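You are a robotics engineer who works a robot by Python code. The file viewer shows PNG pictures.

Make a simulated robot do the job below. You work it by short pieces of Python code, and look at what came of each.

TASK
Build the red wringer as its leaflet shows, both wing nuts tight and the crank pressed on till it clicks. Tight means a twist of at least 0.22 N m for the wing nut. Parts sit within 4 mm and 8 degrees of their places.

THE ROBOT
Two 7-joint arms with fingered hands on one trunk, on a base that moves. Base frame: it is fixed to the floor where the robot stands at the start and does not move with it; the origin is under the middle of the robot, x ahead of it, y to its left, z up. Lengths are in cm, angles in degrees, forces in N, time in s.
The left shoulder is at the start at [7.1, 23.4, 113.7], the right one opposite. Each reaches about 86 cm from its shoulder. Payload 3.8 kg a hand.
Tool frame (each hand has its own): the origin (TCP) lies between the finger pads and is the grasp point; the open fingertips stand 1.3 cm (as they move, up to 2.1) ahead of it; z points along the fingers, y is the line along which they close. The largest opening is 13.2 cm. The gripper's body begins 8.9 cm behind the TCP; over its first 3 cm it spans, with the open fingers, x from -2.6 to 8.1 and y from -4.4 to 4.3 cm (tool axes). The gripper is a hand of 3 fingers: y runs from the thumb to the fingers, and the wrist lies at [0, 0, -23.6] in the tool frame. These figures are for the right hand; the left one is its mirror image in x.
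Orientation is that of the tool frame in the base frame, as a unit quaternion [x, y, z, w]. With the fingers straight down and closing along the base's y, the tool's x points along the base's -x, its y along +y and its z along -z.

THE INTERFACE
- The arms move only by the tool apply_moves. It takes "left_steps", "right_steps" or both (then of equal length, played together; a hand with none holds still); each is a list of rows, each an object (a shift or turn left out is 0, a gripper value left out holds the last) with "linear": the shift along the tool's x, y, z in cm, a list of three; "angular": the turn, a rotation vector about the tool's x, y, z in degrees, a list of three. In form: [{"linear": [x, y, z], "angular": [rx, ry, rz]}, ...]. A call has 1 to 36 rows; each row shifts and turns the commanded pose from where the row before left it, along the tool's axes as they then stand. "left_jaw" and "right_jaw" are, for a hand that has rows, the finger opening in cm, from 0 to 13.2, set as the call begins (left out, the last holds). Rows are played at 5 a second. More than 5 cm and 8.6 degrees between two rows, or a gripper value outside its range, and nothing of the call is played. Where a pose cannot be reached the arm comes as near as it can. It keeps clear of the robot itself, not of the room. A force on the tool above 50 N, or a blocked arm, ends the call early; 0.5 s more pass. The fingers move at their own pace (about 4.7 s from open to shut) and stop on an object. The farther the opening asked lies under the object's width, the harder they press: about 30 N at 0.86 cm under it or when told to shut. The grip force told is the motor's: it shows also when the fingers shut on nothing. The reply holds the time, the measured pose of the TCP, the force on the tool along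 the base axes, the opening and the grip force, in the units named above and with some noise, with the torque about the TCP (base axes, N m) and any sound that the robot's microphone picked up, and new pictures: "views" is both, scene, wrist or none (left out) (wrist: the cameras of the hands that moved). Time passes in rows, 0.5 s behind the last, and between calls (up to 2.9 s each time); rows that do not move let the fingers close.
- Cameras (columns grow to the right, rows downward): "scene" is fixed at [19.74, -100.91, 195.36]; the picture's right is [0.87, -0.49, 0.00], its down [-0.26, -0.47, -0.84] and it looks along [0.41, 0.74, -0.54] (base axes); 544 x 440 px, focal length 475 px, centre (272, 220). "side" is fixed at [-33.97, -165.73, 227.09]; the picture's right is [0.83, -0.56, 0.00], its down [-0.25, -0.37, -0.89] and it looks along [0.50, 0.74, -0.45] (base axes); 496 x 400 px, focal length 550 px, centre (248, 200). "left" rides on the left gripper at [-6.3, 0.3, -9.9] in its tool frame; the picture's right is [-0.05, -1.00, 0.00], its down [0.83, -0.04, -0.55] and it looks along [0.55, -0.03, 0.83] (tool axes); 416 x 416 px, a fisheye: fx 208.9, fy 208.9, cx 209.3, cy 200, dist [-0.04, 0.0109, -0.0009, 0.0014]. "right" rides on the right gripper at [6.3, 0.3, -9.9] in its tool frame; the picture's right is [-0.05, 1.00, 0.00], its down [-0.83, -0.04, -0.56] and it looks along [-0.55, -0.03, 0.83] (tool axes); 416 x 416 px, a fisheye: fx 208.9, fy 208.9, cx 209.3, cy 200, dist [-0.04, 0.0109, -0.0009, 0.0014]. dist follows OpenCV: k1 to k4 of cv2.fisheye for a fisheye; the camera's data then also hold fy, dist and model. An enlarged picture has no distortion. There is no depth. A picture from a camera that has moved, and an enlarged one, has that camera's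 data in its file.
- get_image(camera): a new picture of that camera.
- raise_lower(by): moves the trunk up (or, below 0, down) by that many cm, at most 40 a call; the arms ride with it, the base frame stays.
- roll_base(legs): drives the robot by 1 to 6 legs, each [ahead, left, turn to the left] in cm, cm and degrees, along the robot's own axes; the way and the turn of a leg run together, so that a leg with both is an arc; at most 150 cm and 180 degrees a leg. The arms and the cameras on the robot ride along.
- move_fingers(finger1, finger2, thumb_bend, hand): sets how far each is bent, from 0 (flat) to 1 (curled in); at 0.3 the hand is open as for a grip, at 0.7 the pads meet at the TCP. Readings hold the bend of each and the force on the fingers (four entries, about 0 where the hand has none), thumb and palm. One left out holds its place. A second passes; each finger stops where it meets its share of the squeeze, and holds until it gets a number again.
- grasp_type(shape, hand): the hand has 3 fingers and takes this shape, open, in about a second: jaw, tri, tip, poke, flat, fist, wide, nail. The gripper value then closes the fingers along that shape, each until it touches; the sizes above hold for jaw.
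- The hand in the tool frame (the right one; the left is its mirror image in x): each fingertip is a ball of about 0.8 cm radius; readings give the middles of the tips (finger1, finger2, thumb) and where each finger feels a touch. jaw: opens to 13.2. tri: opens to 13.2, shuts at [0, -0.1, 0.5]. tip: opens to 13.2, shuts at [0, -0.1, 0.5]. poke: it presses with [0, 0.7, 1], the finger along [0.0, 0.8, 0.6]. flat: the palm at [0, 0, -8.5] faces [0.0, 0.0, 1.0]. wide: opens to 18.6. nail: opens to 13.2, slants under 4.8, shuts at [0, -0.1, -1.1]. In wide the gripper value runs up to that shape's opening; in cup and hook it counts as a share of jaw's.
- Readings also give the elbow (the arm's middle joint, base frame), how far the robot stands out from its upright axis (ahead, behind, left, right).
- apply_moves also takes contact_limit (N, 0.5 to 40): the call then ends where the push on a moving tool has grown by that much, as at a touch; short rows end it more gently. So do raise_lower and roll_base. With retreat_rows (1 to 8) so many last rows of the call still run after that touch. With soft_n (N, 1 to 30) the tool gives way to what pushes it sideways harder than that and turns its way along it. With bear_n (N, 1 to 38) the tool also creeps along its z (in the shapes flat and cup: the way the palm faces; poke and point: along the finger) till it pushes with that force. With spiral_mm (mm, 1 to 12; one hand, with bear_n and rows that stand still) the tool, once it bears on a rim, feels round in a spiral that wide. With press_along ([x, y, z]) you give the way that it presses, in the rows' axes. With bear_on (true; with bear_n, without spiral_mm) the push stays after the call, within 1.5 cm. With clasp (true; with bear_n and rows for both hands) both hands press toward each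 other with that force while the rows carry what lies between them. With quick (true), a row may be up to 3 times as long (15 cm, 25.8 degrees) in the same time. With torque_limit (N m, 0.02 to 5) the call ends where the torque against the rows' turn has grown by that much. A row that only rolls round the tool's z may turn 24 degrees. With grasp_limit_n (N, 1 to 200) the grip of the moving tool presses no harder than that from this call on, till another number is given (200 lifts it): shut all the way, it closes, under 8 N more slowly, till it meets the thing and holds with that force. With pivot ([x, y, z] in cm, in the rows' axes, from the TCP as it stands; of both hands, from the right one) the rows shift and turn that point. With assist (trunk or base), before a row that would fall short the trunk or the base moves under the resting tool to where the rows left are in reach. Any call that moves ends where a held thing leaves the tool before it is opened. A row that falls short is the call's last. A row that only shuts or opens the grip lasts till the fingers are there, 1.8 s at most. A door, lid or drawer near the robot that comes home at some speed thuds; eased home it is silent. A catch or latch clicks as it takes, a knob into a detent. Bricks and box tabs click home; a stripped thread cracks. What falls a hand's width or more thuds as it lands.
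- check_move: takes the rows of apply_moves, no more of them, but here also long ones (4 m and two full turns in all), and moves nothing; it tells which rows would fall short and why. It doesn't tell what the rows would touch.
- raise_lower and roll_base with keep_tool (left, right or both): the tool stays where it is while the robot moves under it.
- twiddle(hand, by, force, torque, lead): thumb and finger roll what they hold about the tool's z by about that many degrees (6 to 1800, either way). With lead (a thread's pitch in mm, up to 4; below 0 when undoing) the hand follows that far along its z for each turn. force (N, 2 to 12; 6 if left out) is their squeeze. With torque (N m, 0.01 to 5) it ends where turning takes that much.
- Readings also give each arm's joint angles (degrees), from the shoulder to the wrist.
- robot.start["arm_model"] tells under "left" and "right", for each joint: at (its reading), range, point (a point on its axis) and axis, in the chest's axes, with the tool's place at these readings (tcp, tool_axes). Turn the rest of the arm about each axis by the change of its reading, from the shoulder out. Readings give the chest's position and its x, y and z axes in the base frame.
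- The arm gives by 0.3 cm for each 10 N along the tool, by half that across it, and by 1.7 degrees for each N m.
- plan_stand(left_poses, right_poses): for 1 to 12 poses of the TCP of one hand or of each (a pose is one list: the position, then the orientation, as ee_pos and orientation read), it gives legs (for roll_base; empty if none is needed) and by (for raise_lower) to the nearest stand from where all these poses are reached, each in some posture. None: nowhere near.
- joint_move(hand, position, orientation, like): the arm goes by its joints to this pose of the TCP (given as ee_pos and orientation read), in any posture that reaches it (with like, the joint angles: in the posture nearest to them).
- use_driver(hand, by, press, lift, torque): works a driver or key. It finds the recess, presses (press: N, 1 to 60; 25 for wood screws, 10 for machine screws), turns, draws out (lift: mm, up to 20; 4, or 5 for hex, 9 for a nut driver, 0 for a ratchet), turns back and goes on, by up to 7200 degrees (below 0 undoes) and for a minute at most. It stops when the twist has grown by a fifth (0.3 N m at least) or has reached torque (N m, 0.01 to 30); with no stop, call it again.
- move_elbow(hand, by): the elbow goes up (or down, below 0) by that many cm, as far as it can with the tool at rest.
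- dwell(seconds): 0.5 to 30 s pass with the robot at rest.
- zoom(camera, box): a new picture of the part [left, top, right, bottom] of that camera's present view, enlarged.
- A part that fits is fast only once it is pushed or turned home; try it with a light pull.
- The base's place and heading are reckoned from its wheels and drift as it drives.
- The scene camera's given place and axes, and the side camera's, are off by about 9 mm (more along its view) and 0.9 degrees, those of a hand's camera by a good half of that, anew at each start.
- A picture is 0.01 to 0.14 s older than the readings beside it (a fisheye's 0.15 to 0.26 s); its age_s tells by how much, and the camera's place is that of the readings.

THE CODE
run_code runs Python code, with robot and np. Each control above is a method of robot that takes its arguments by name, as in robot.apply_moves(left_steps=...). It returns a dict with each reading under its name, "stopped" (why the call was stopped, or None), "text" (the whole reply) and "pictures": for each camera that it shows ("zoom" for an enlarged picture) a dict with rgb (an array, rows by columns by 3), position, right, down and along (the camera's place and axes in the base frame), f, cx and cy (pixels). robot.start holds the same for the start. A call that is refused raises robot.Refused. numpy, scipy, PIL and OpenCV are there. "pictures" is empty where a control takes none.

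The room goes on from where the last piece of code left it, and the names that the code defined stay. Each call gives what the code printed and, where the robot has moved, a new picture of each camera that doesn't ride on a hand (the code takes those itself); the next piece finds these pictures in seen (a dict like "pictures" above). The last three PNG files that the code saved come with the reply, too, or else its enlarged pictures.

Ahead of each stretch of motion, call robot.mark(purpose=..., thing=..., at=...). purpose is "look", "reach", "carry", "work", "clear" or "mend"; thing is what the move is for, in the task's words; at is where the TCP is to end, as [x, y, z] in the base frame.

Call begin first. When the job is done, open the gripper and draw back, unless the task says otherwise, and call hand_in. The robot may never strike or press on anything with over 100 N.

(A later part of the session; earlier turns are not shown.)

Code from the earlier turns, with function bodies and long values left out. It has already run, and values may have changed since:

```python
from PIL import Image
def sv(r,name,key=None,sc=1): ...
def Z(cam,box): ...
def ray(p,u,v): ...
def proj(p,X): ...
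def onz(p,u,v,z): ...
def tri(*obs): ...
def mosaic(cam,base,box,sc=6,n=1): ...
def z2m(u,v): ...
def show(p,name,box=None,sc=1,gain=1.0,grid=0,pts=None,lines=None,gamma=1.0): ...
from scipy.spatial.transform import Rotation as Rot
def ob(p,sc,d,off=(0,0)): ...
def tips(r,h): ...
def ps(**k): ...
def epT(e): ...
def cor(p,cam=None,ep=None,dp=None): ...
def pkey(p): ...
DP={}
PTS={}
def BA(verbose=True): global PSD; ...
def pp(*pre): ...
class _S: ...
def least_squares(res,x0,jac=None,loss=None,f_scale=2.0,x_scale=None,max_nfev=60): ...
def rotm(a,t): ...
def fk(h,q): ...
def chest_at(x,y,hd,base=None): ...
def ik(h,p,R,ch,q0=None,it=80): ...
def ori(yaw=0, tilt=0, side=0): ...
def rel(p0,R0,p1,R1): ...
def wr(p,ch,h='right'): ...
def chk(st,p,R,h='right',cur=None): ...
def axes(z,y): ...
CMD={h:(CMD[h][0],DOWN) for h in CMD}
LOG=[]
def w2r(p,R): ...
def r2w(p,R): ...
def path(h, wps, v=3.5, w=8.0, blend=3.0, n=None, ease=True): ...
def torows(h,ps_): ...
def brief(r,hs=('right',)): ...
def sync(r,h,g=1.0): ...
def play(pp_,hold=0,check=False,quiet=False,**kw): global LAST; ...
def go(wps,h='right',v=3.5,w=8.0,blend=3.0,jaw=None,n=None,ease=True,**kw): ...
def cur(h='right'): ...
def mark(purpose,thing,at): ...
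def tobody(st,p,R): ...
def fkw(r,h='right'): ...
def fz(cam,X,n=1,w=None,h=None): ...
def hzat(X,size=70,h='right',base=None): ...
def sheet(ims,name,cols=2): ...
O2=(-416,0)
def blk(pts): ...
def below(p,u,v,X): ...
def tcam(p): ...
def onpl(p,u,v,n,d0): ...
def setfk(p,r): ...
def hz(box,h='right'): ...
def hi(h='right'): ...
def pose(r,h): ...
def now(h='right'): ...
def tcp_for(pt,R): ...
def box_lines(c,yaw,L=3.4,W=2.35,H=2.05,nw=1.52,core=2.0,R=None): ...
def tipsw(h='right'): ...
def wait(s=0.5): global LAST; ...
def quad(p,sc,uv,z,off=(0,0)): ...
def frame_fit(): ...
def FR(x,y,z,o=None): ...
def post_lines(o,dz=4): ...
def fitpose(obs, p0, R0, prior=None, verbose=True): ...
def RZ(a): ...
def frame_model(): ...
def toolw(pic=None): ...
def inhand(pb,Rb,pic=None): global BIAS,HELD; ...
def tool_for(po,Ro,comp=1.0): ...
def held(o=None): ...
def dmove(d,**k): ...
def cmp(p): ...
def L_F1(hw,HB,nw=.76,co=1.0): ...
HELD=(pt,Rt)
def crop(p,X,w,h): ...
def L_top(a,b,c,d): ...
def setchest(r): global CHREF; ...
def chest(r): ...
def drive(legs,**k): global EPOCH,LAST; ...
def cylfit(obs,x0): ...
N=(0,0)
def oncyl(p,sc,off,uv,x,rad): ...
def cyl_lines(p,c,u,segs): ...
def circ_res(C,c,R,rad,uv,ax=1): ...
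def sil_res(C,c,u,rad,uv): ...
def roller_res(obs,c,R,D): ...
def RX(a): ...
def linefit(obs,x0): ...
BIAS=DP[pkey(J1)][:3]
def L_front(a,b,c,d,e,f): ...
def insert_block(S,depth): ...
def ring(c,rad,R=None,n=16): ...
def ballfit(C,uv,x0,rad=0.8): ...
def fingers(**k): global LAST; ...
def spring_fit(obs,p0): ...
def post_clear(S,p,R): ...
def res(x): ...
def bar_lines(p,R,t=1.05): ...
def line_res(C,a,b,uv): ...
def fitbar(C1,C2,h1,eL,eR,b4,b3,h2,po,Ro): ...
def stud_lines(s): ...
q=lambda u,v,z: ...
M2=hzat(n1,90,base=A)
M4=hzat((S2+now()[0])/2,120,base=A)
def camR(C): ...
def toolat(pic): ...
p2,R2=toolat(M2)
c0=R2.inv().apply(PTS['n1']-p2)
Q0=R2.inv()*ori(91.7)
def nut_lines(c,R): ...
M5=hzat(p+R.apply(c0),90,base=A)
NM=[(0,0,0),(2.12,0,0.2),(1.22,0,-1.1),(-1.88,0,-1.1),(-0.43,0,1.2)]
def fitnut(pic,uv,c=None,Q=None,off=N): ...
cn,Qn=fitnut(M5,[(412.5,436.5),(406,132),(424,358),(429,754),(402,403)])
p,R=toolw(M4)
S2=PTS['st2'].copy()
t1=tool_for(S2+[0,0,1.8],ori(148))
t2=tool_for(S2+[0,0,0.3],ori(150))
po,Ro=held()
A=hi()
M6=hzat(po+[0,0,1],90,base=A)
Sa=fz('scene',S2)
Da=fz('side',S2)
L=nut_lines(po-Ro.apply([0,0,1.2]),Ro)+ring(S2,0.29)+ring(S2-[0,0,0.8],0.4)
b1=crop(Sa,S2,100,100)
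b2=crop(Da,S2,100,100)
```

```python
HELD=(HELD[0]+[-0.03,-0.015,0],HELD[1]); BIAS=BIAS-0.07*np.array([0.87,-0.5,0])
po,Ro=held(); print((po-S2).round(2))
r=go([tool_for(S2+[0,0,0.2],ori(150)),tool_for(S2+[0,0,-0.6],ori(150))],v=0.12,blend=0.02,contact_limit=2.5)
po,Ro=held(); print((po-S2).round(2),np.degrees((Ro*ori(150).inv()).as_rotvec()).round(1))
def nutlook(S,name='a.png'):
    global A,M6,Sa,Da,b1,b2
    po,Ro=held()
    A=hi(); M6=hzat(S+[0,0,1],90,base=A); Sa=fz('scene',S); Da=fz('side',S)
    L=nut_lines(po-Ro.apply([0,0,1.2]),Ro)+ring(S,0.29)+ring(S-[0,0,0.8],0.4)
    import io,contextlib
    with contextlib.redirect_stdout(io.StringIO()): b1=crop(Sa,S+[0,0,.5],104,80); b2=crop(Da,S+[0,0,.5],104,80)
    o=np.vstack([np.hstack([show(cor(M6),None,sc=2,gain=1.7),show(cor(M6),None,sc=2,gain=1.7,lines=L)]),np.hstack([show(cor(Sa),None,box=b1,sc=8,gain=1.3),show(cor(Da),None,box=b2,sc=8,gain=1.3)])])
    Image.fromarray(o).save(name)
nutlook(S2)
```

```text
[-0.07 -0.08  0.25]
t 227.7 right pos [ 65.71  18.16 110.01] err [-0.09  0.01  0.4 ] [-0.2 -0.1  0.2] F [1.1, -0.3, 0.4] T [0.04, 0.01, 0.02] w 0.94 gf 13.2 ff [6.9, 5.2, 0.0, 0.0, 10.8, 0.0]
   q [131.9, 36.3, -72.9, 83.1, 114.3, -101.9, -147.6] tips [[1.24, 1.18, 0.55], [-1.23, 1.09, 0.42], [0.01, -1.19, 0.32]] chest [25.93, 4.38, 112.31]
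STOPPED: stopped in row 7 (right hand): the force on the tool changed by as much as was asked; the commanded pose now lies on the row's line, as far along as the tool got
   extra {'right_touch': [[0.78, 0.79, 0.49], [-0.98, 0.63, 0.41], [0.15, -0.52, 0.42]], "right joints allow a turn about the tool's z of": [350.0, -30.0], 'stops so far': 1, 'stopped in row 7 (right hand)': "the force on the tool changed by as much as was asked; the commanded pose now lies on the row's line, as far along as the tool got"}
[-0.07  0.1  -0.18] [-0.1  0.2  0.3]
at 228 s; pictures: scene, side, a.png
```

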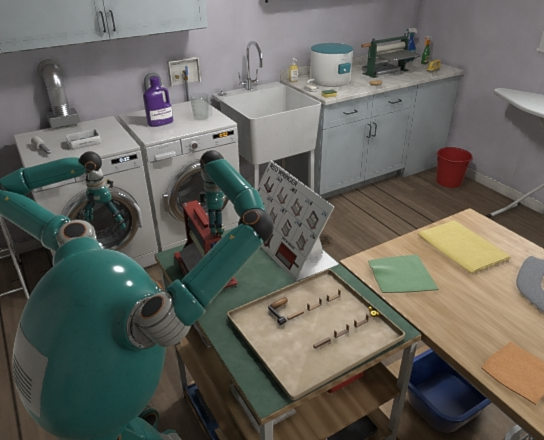

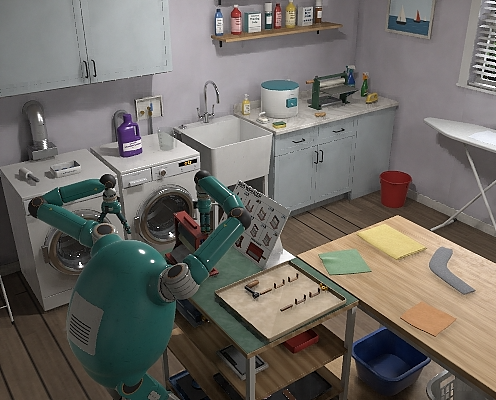

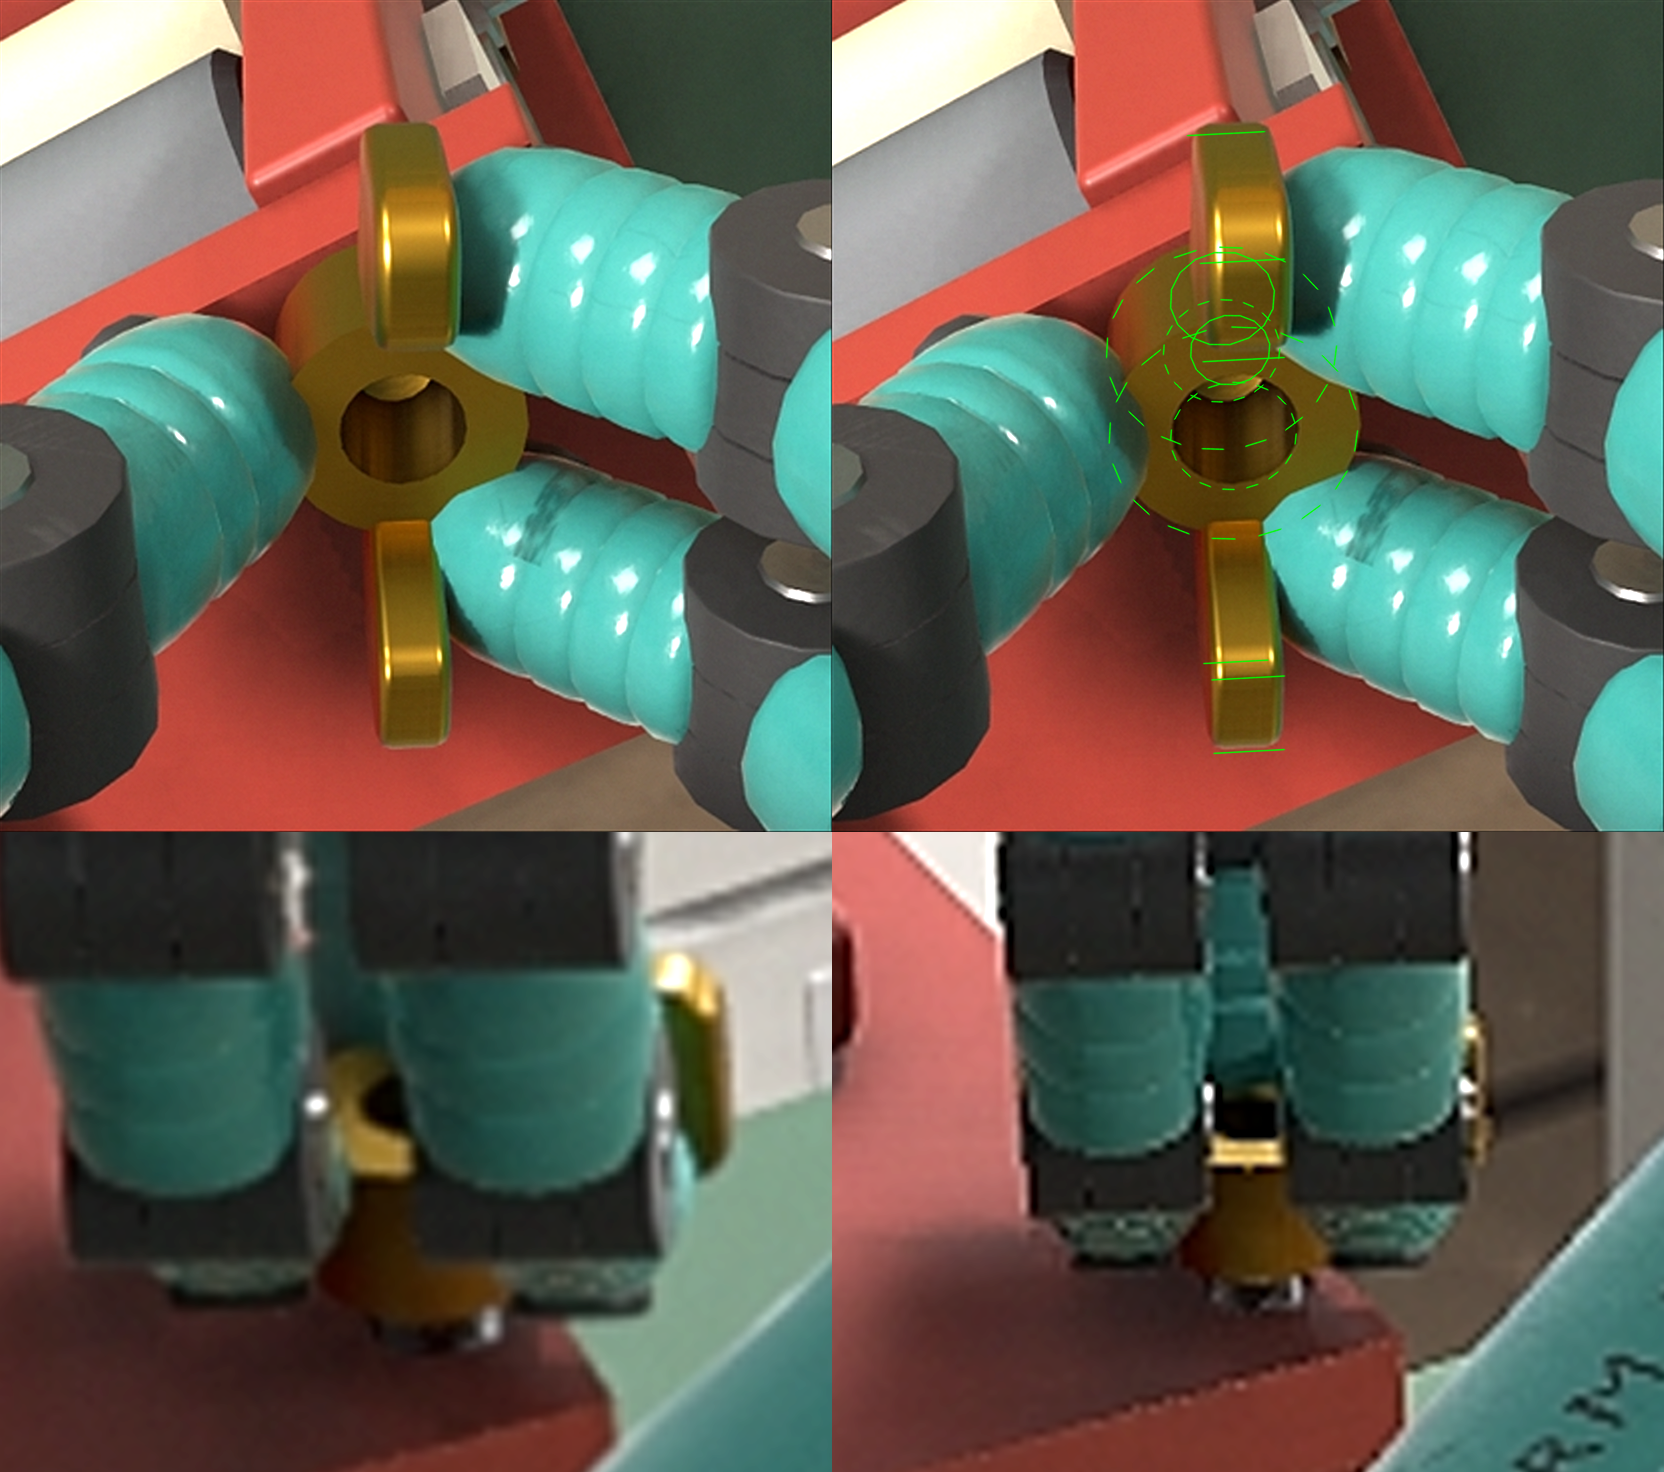

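```python
def turn(deg,piv,step=8.4,lead=0.0,**kw):
    # clockwise from above (deg>0) about the vertical through the tool point piv
    p,R=cur(); c=p+R.apply(piv); n=int(np.ceil(abs(deg)/step)); ps=[]
    for a in np.linspace(0,deg,n+1)[1:]:
        Z_=RZ(-a); ps.append(w2r(c+Z_.apply(p-c)-[0,0,lead*a/360],Z_*R))
    return play({'right':ps},**kw)
PIV=HELD[0]+[0.04,0.0,0]
mark('work','wing nut',cur()[0]-[0,0,0.6])
r=turn(150,PIV,bear_n=3,torque_limit=0.15)
po,Ro=held(); print((po-S2).round(2),Ro.apply([0,0,1]).round(3))
nutlook(S2)
```

```text
t 231.8 right pos [ 65.65  17.48 109.89] err [ 0.02 -0.07 -0.12] [ 0.3  0.  -0.2] F [0.5, 1.0, 0.9] T [0.01, 0.0, 0.05] w 0.96 gf 16.2 ff [8.5, 8.1, 0.0, 0.0, 13.4, 0.1]
   q [139.1, 43.0, -84.4, 90.0, 121.4, -88.7, 0.0] tips [[1.17, 1.06, 0.44], [-1.2, 1.21, 0.35], [0.01, -1.19, 0.32]] chest [25.92, 4.38, 112.31]
   extra {'right_touch': [[0.81, 0.74, 0.43], [-0.98, 0.71, 0.46], [0.06, -0.55, 0.41]], "right joints allow a turn about the tool's z of": [200.0, -180.0], 'stops so far': 1}
[ 0.03  0.02 -0.3 ] [ 0.002  0.008 -1.   ]
at 232 s; pictures: scene, side, a.png
```

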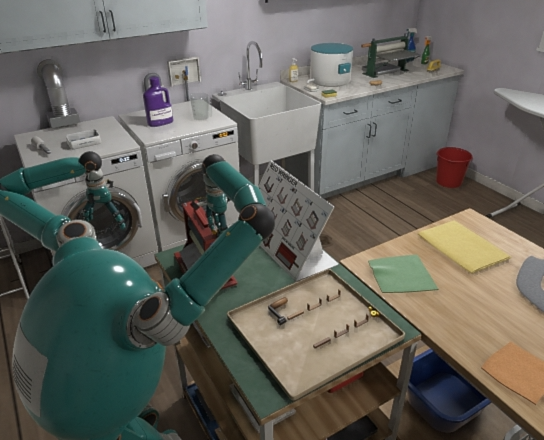

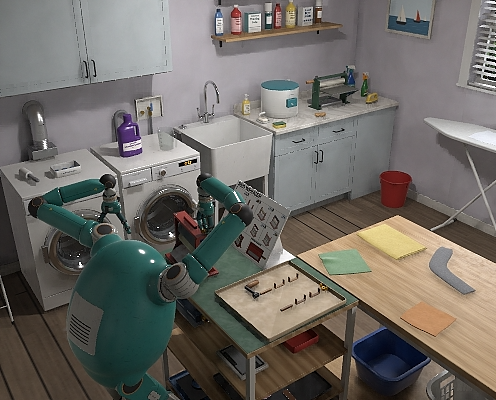

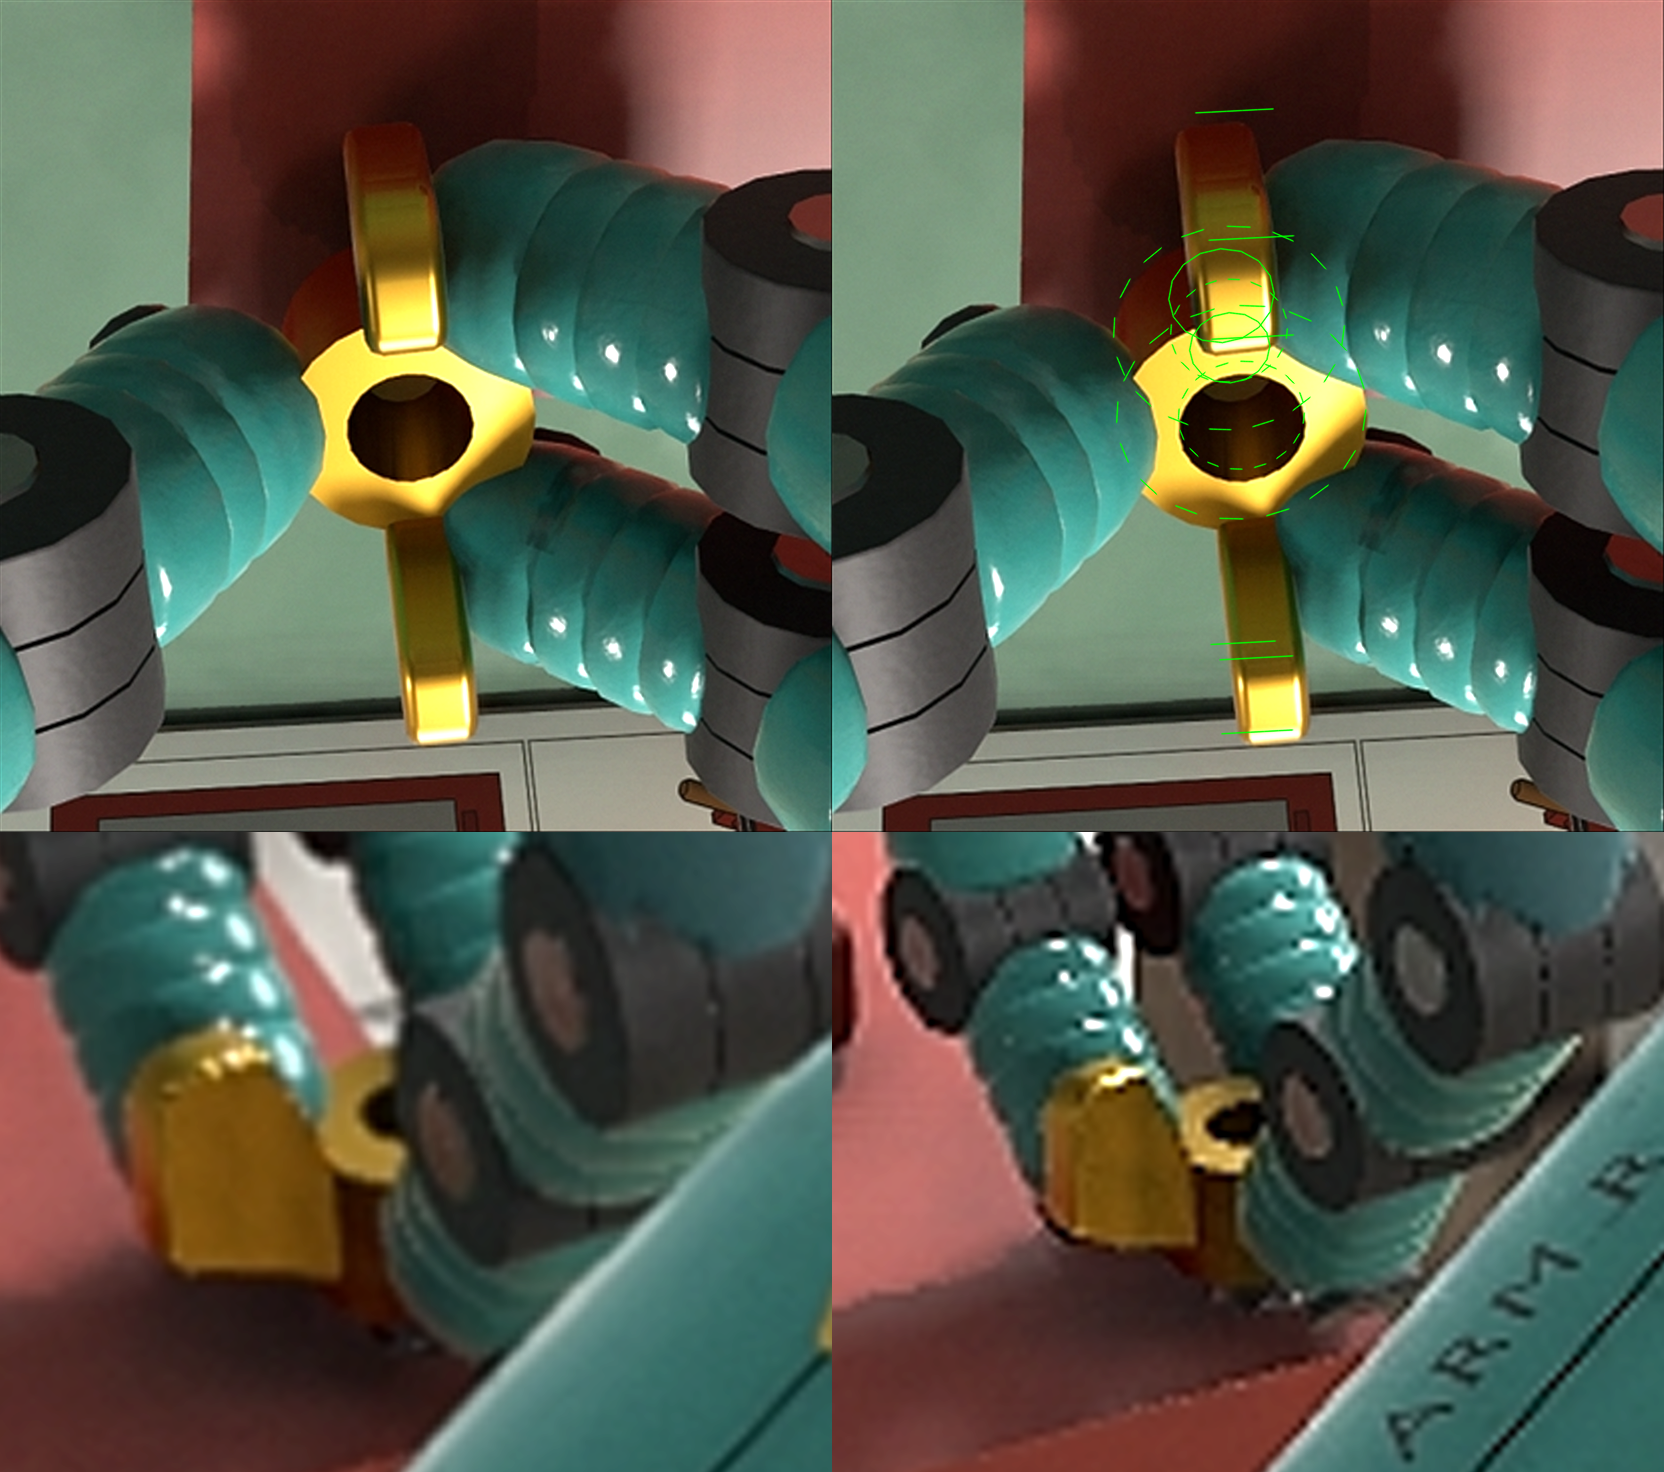

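```python
r=turn(160,PIV,bear_n=3,torque_limit=0.15)
po,Ro=held(); print((po-S2).round(2),Ro.apply([0,0,1]).round(3))
nutlook(S2)
```

```text
t 236.2 right pos [ 65.5   18.02 109.84] err [ 0.04 -0.07 -0.05] [-0.  -0.2  0.2] F [1.2, 0.9, 0.4] T [0.01, 0.01, 0.04] w 0.91 gf 16.3 ff [7.9, 7.3, 0.0, 0.0, 14.1, 0.1]
   q [154.0, 36.8, -105.8, 85.6, 135.1, -82.0, 151.1] tips [[1.17, 1.06, 0.44], [-1.22, 1.08, 0.37], [-0.02, -1.24, 0.4]] chest [25.95, 4.4, 112.31]
   extra {'right_touch': [[0.85, 0.7, 0.34], [-0.94, 0.75, 0.41], [0.01, -0.57, 0.47]], "right joints allow a turn about the tool's z of": [30.0, -340.0], 'stops so far': 1}
[-0.   -0.07 -0.35] [ 0.003 -0.009 -1.   ]
at 236 s; pictures: scene, side, a.png
```

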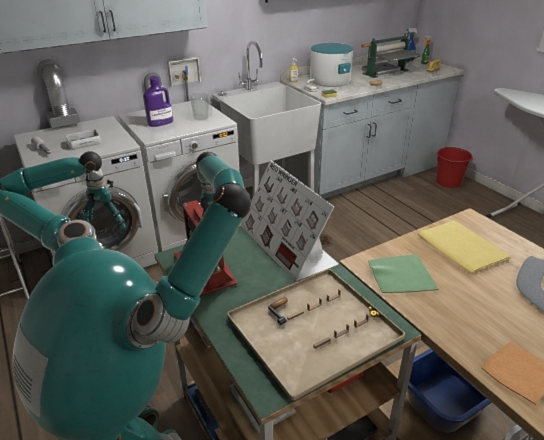

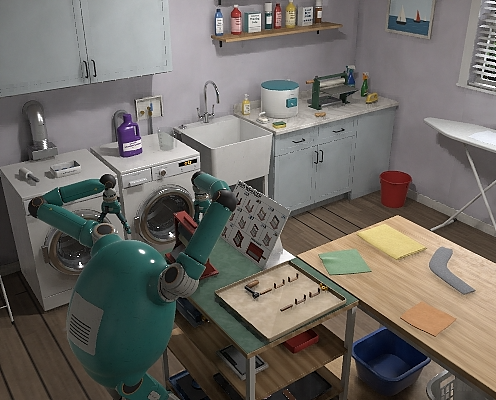

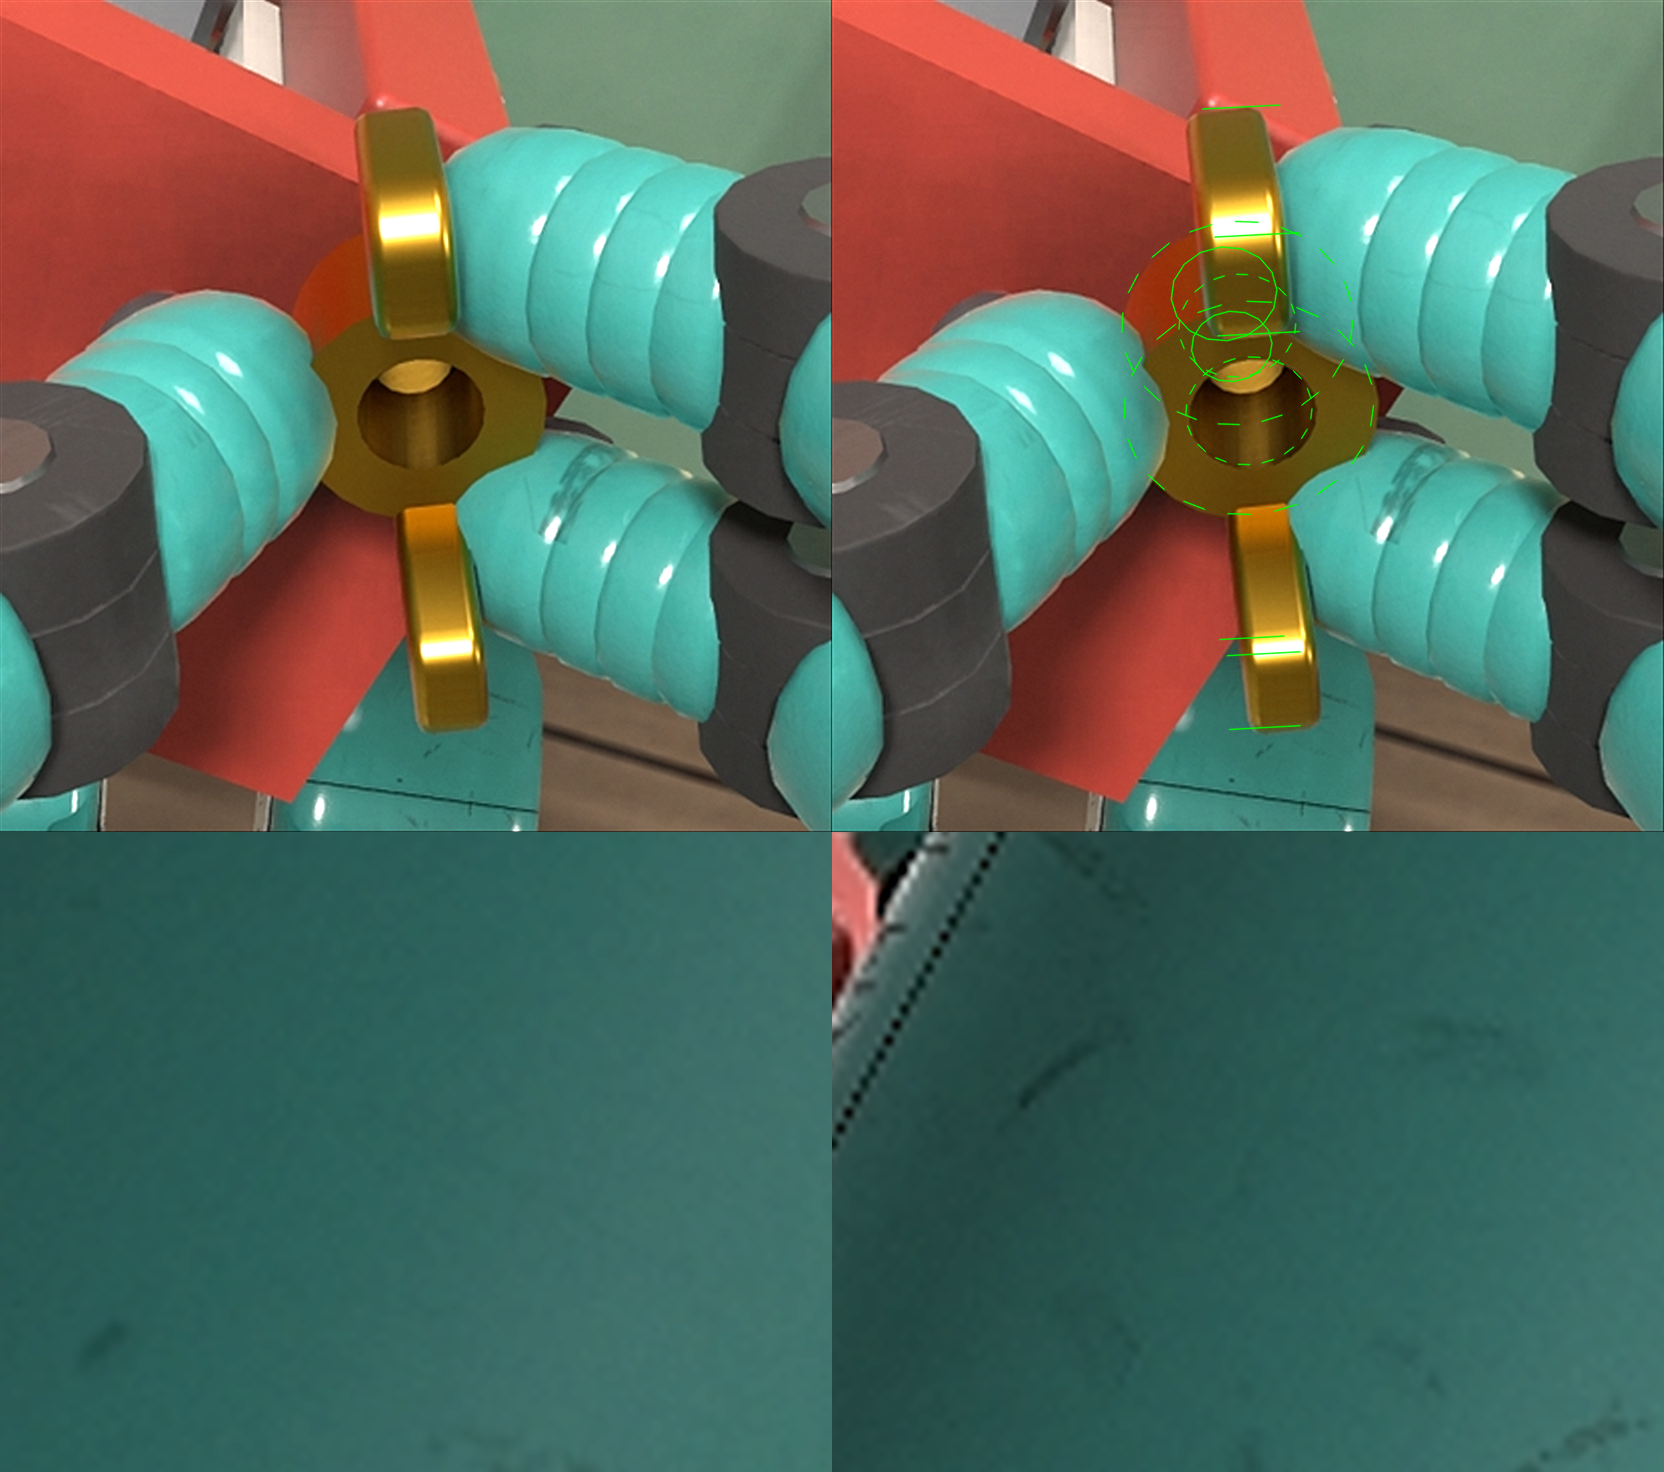

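```python
PV=np.array([0.0,0.3,0.0])
def back(yaw1,z,S,step=22.5):
    # open hand winds back to yaw1, upright, pivot on the stud
    p,R=cur(); y0=np.degrees(np.arctan2(*(-R.apply([1,0,0]))[1::-1])); d=(yaw1-y0)%360
    n=int(np.ceil(d/step)); ps=[]
    for a in np.linspace(0,d,n+1)[1:]:
        Rk=ori(y0+a); ps.append(w2r(np.array([S[0],S[1],z])-Rk.apply(PV),Rk))
    return ps
p,R=cur(); zN=p[2]-0.02; Sx=S2-np.array([BIAS[0],BIAS[1],0])*0.5
R0=ori(-160)
r=play({'right':[CMD['right']]*3+[w2r(np.array([Sx[0],Sx[1],zN])-R0.apply(PV),R0)]},right_jaw=5.4,hold=1)
try:
    r=robot.apply_moves(right_steps=[{'angular':[0,0,-183/8]}]*8,pivot=list(PV))
    LAST=r; LOG.append(r); R1=ori(23); CMD['right']=w2r(np.array([Sx[0],Sx[1],zN])-R1.apply(PV),R1); brief(r)
except robot.Refused as e: print('refused',e)
nutlook(S2)
```

```text
t 238.4 right pos [ 65.45  18.07 109.78] err [-0.05 -0.02 -0.04] [-0.3 -0.1 -0. ] F [-0.5, 0.1, -0.9] T [0.0, 0.0, 0.04] w 5.38 gf 0.0 ff [0.0, 0.1, 0.1, 0.0, 0.0, 0.1]
   q [153.4, 38.4, -105.4, 86.7, 135.7, -80.2, 152.3] tips [[1.21, 3.5, 0.52], [-1.17, 3.39, 0.54], [0.01, -3.66, 0.45]] chest [25.95, 4.35, 112.31]
   extra {"right joints allow a turn about the tool's z of": [30.0, -340.0], 'stops so far': 1}
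t 240.4 right pos [ 65.73  17.53 109.89] err [0.   0.01 0.07] [ 0.  -0.1  0. ] F [-0.5, 0.3, 0.2] T [0.01, 0.01, 0.0] w 5.38 gf 0.0 ff [0.1, 0.1, 0.1, 0.0, 0.0, 0.0]
   q [132.9, 39.7, -74.4, 87.7, 114.9, -98.0, -18.4] tips [[1.21, 3.5, 0.52], [-1.17, 3.39, 0.54], [0.01, -3.66, 0.45]] chest [26.16, 4.44, 112.15]
   extra {"right joints allow a turn about the tool's z of": [220.0, -160.0], 'stops so far': 1}
at 240 s; pictures: scene, side, a.png
```

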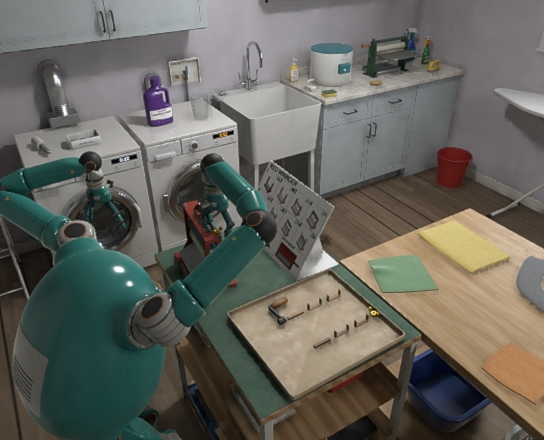

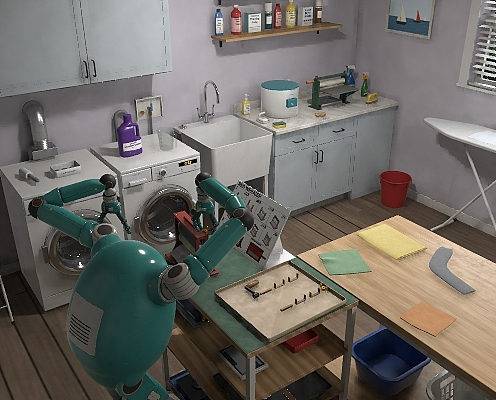

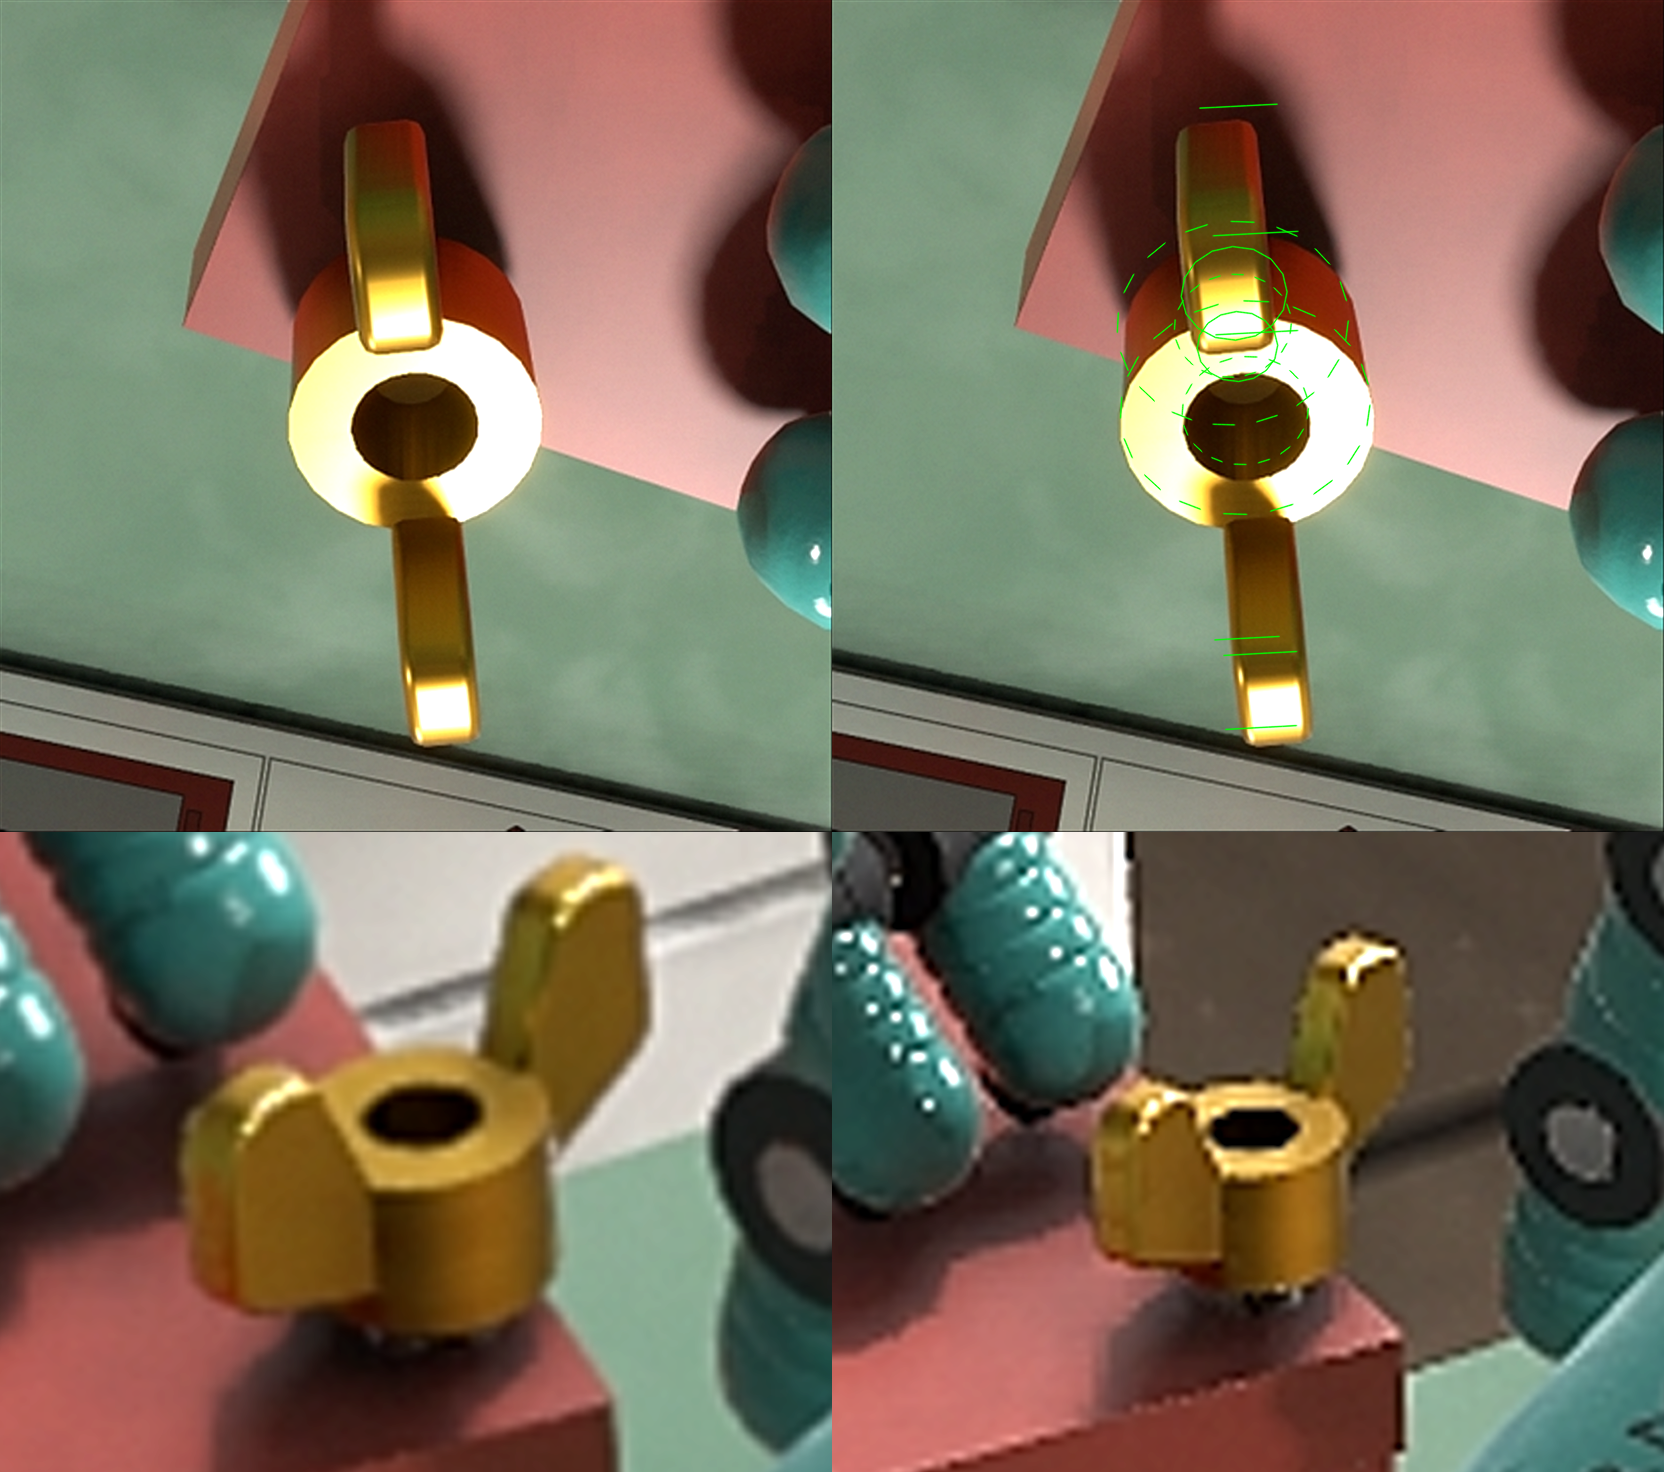

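```python
print(tri((cor(Sa),425/8+b1[0],284/8+b1[1]),(cor(Da),422/8+b2[0],297/8+b2[1]),(cor(M6),415/2,426/2)))
def yaw_now(): return np.degrees(np.arctan2(*(-cur()[1].apply([1,0,0]))[1::-1]))
def roll(deg,step=23,**kw):
    global LAST
    n=int(np.ceil(abs(deg)/step)); p,R=cur(); c=p+R.apply(PV)
    r=robot.apply_moves(right_steps=[{'angular':[0,0,deg/n]}]*n,pivot=list(PV),**kw); LAST=r; LOG.append(r)
    R1=RZ(-deg)*R
    if r['stopped']:
        R1=ori(np.degrees(np.arctan2(*(-now()[1].apply([1,0,0]))[1::-1])))
    CMD['right']=w2r(c-R1.apply(PV),R1)
    print('t',r['time'],'yaw',round(yaw_now(),1),'err',(now()[0]-cur()[0]).round(2),'F',r['right_force'],'T',r['right_torque'],'w',r['right_grip_width'],'ff',r['right_finger forces'],'q7',r['right_joint angles'][6],r['stopped'],[(k,v) for k,v in r.items() if 'sound' in k or 'heard' in k])
    return r
def grip(n=20):
    r=go([],jaw=0,hold=1,grasp_limit_n=n,quiet=True); print('  grip',r['time'],r['right_grip_width'],r['right_grip_force'],r['right_force'],r['right_torque']); return r
def ungrip(dz=0):
    p,R=cur()
    r=go([],jaw=5.2,hold=1,quiet=True) if not dz else play({'right':[CMD['right']]*2+[w2r(p-[0,0,dz],R)]*4},right_jaw=5.2,quiet=True)
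    print('  open',r['time'],r['right_grip_width']); return r
grip(20); r=roll(133,torque_limit=0.15)
if not r['stopped']:
    ungrip(0.1); roll(-186)
nutlook(S2)
```

```text
(array([ 65.69881726,  17.93197556, 109.54262703]), [0.03, 0.02, 0.06])
  grip 242.9 0.82 14.1 [0.8, -0.8, 0.3] [0.03, 0.02, -0.02]
t 244.5 yaw -110.0 err [ 0.04  0.02 -0.2 ] F [0.3, 2.7, -0.4] T [0.01, 0.0, 0.03] w 0.82 ff [7.7, 10.7, 0.0, 0.0, 17.0, 0.0] q7 107.2 None []
  open 246.9 5.11
t 249.2 yaw 76.0 err [-0.   -0.02 -0.08] F [0.2, -0.8, -0.1] T [0.01, 0.02, 0.03] w 5.11 ff [0.0, 0.0, 0.0, 0.1, 0.0, 0.0] q7 -70.2 None []
at 249 s; pictures: scene, side, a.png
```

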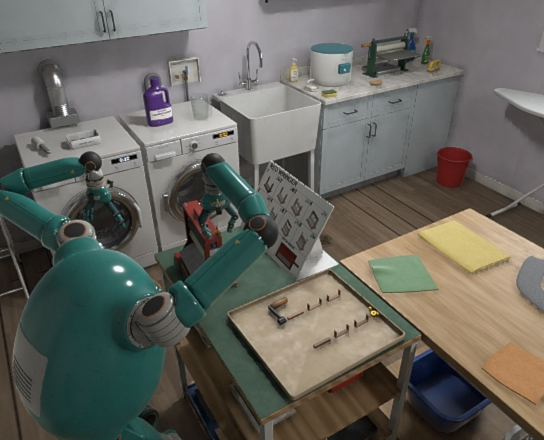

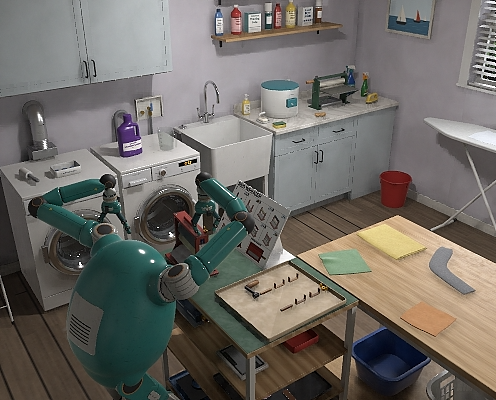

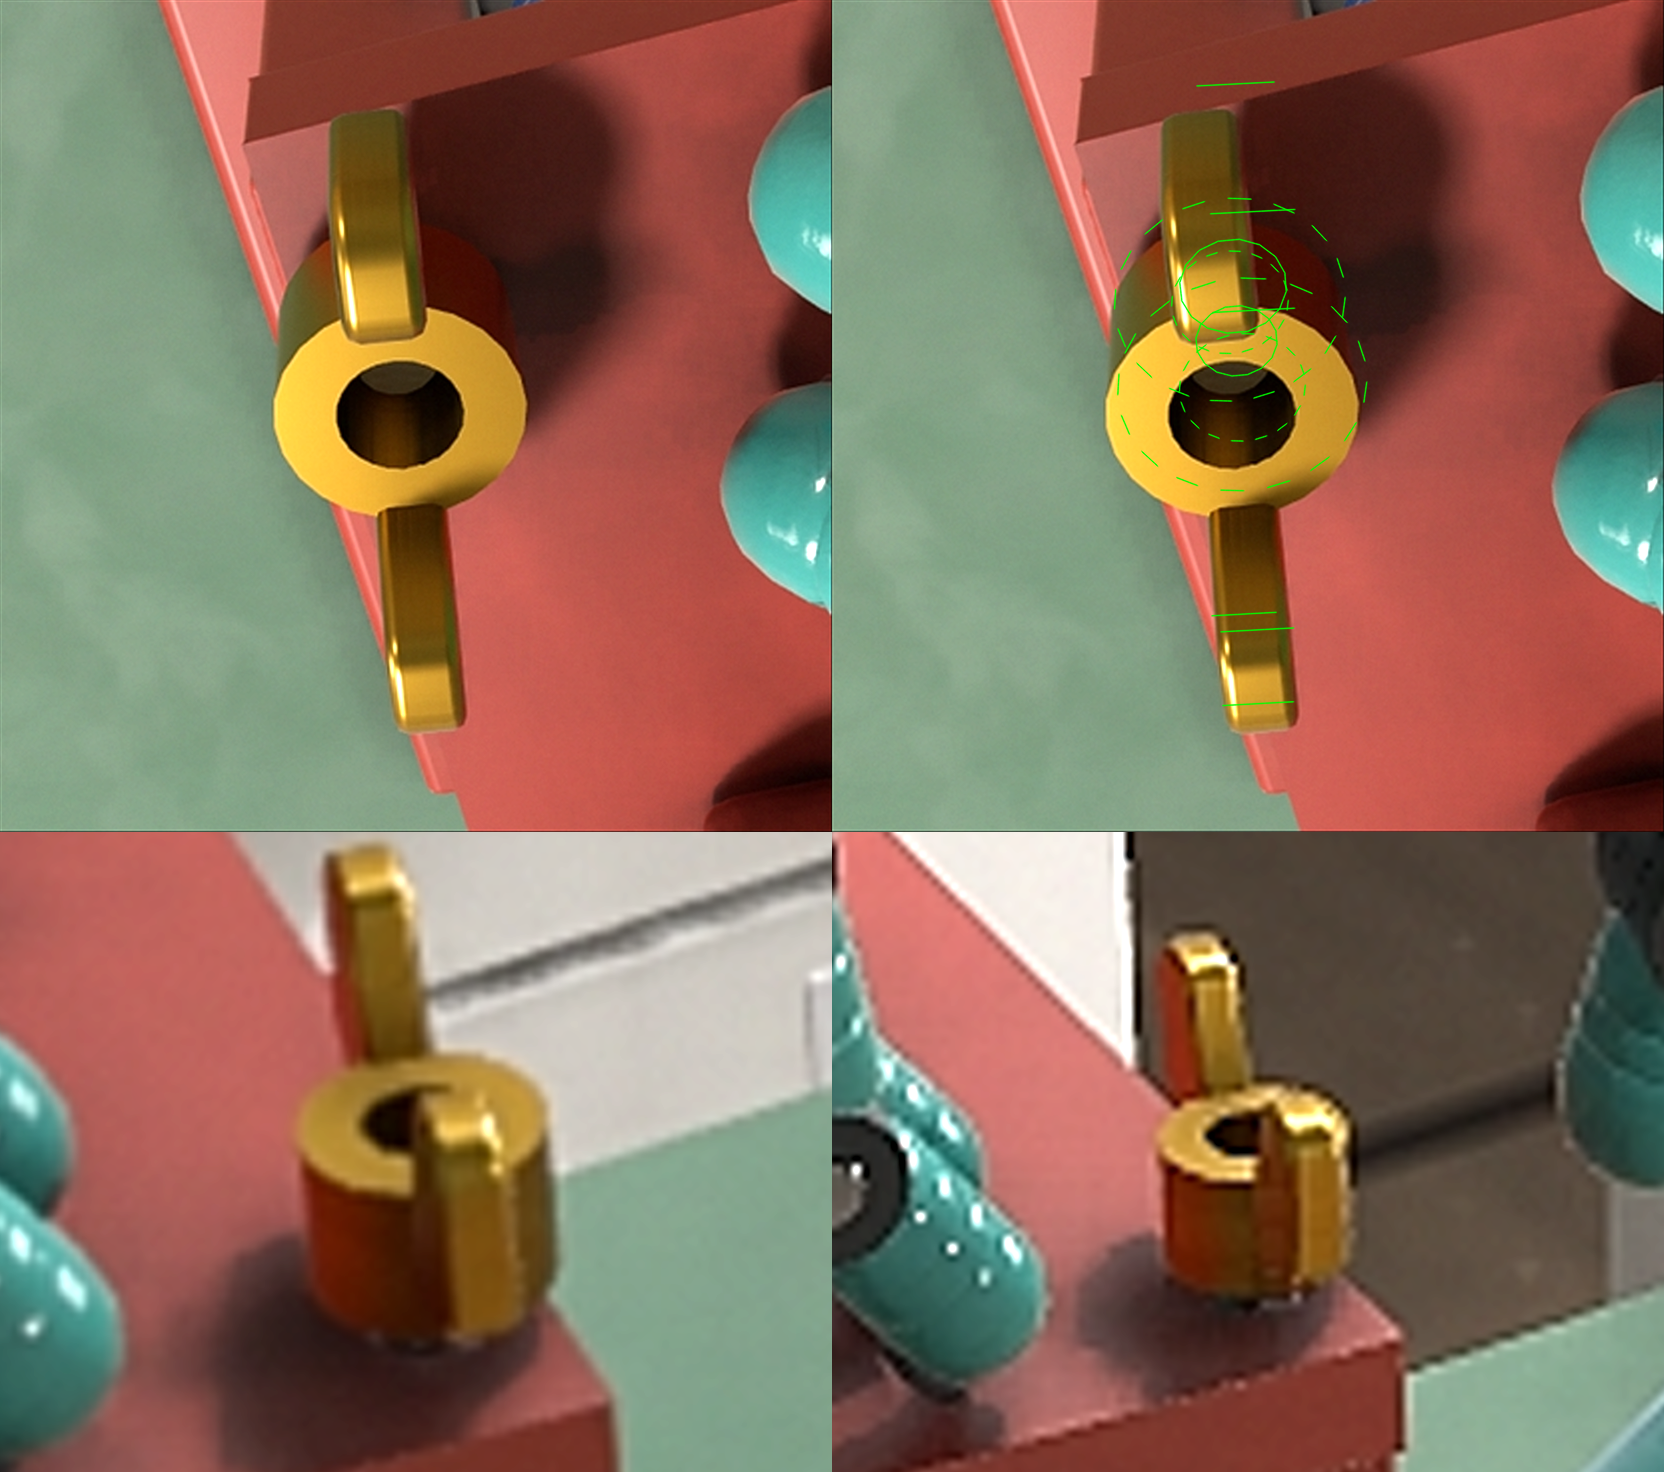

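```python
for k in range(4):
    grip(22); r=roll(184,torque_limit=0.15)
    if r['stopped'] or r['right_torque'][2]>0.12: break
    ungrip(0.05 if k else 0); roll(-184)
nutlook(S2)
```

```text
grip 251.7 0.54 20.3 [-2.1, -0.5, 0.1] [-0.02, 0.04, -0.02]
t 253.7 yaw -108.0 err [ 0.12  0.04 -0.11] F [1.1, 3.4, -0.1] T [0.03, -0.01, 0.02] w 0.45 ff [11.3, 11.7, 0.0, 0.1, 19.4, 0.1] q7 105.3 None []
  open 255.1 5.22
t 257.2 yaw 76.0 err [-0.02 -0.08 -0.16] F [0.0, 0.2, 0.1] T [0.02, 0.0, -0.01] w 5.26 ff [0.1, 0.1, 0.1, 0.0, 0.0, 0.0] q7 -70.3 None []
  grip 259.8 0.8 15.1 [-0.4, -1.2, -0.3] [-0.01, 0.01, -0.05]
t 261.9 yaw -108.0 err [ 0.06  0.06 -0.18] F [0.5, 2.4, 0.3] T [-0.04, -0.04, 0.05] w 0.76 ff [8.4, 12.1, 0.0, 0.0, 18.8, 0.1] q7 105.8 None []
  open 264.2 5.15
t 266.3 yaw 76.0 err [ 0.04 -0.06 -0.03] F [-0.4, -0.1, -0.1] T [-0.02, 0.0, 0.02] w 5.15 ff [0.0, 0.0, 0.0, 0.0, 0.0, 0.0] q7 -70.2 None []
  grip 268.6 0.6 15.0 [0.3, -0.5, -0.2] [0.02, 0.03, -0.05]
t 270.7 yaw -108.0 err [ 0.12  0.08 -0.15] F [0.3, 3.7, 0.3] T [-0.03, -0.04, 0.03] w 0.6 ff [9.2, 12.9, 0.1, 0.1, 20.2, 0.1] q7 106.1 None []
  open 273.0 5.16
t 275.2 yaw 76.0 err [-0.01 -0.06 -0.11] F [0.0, 0.7, 1.0] T [0.04, 0.05, 0.03] w 5.17 ff [0.1, 0.0, 0.0, 0.0, 0.0, 0.0] q7 -69.8 None []
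  grip 277.4 0.77 21.9 [-0.6, -0.4, 1.3] [0.01, 0.07, -0.03]
t 279.6 yaw -108.0 err [ 0.07  0.05 -0.18] F [0.7, 2.2, 0.2] T [-0.01, -0.06, 0.06] w 0.76 ff [9.8, 13.7, 0.1, 0.0, 19.9, 0.0] q7 105.9 None []
  open 281.9 5.29
t 284.1 yaw 76.0 err [-0.04 -0.   -0.1 ] F [0.5, 0.7, 0.2] T [0.01, -0.02, 0.02] w 5.29 ff [0.0, 0.0, 0.1, 0.0, 0.1, 0.1] q7 -69.9 None []
at 284 s; pictures: scene, side, a.png
```

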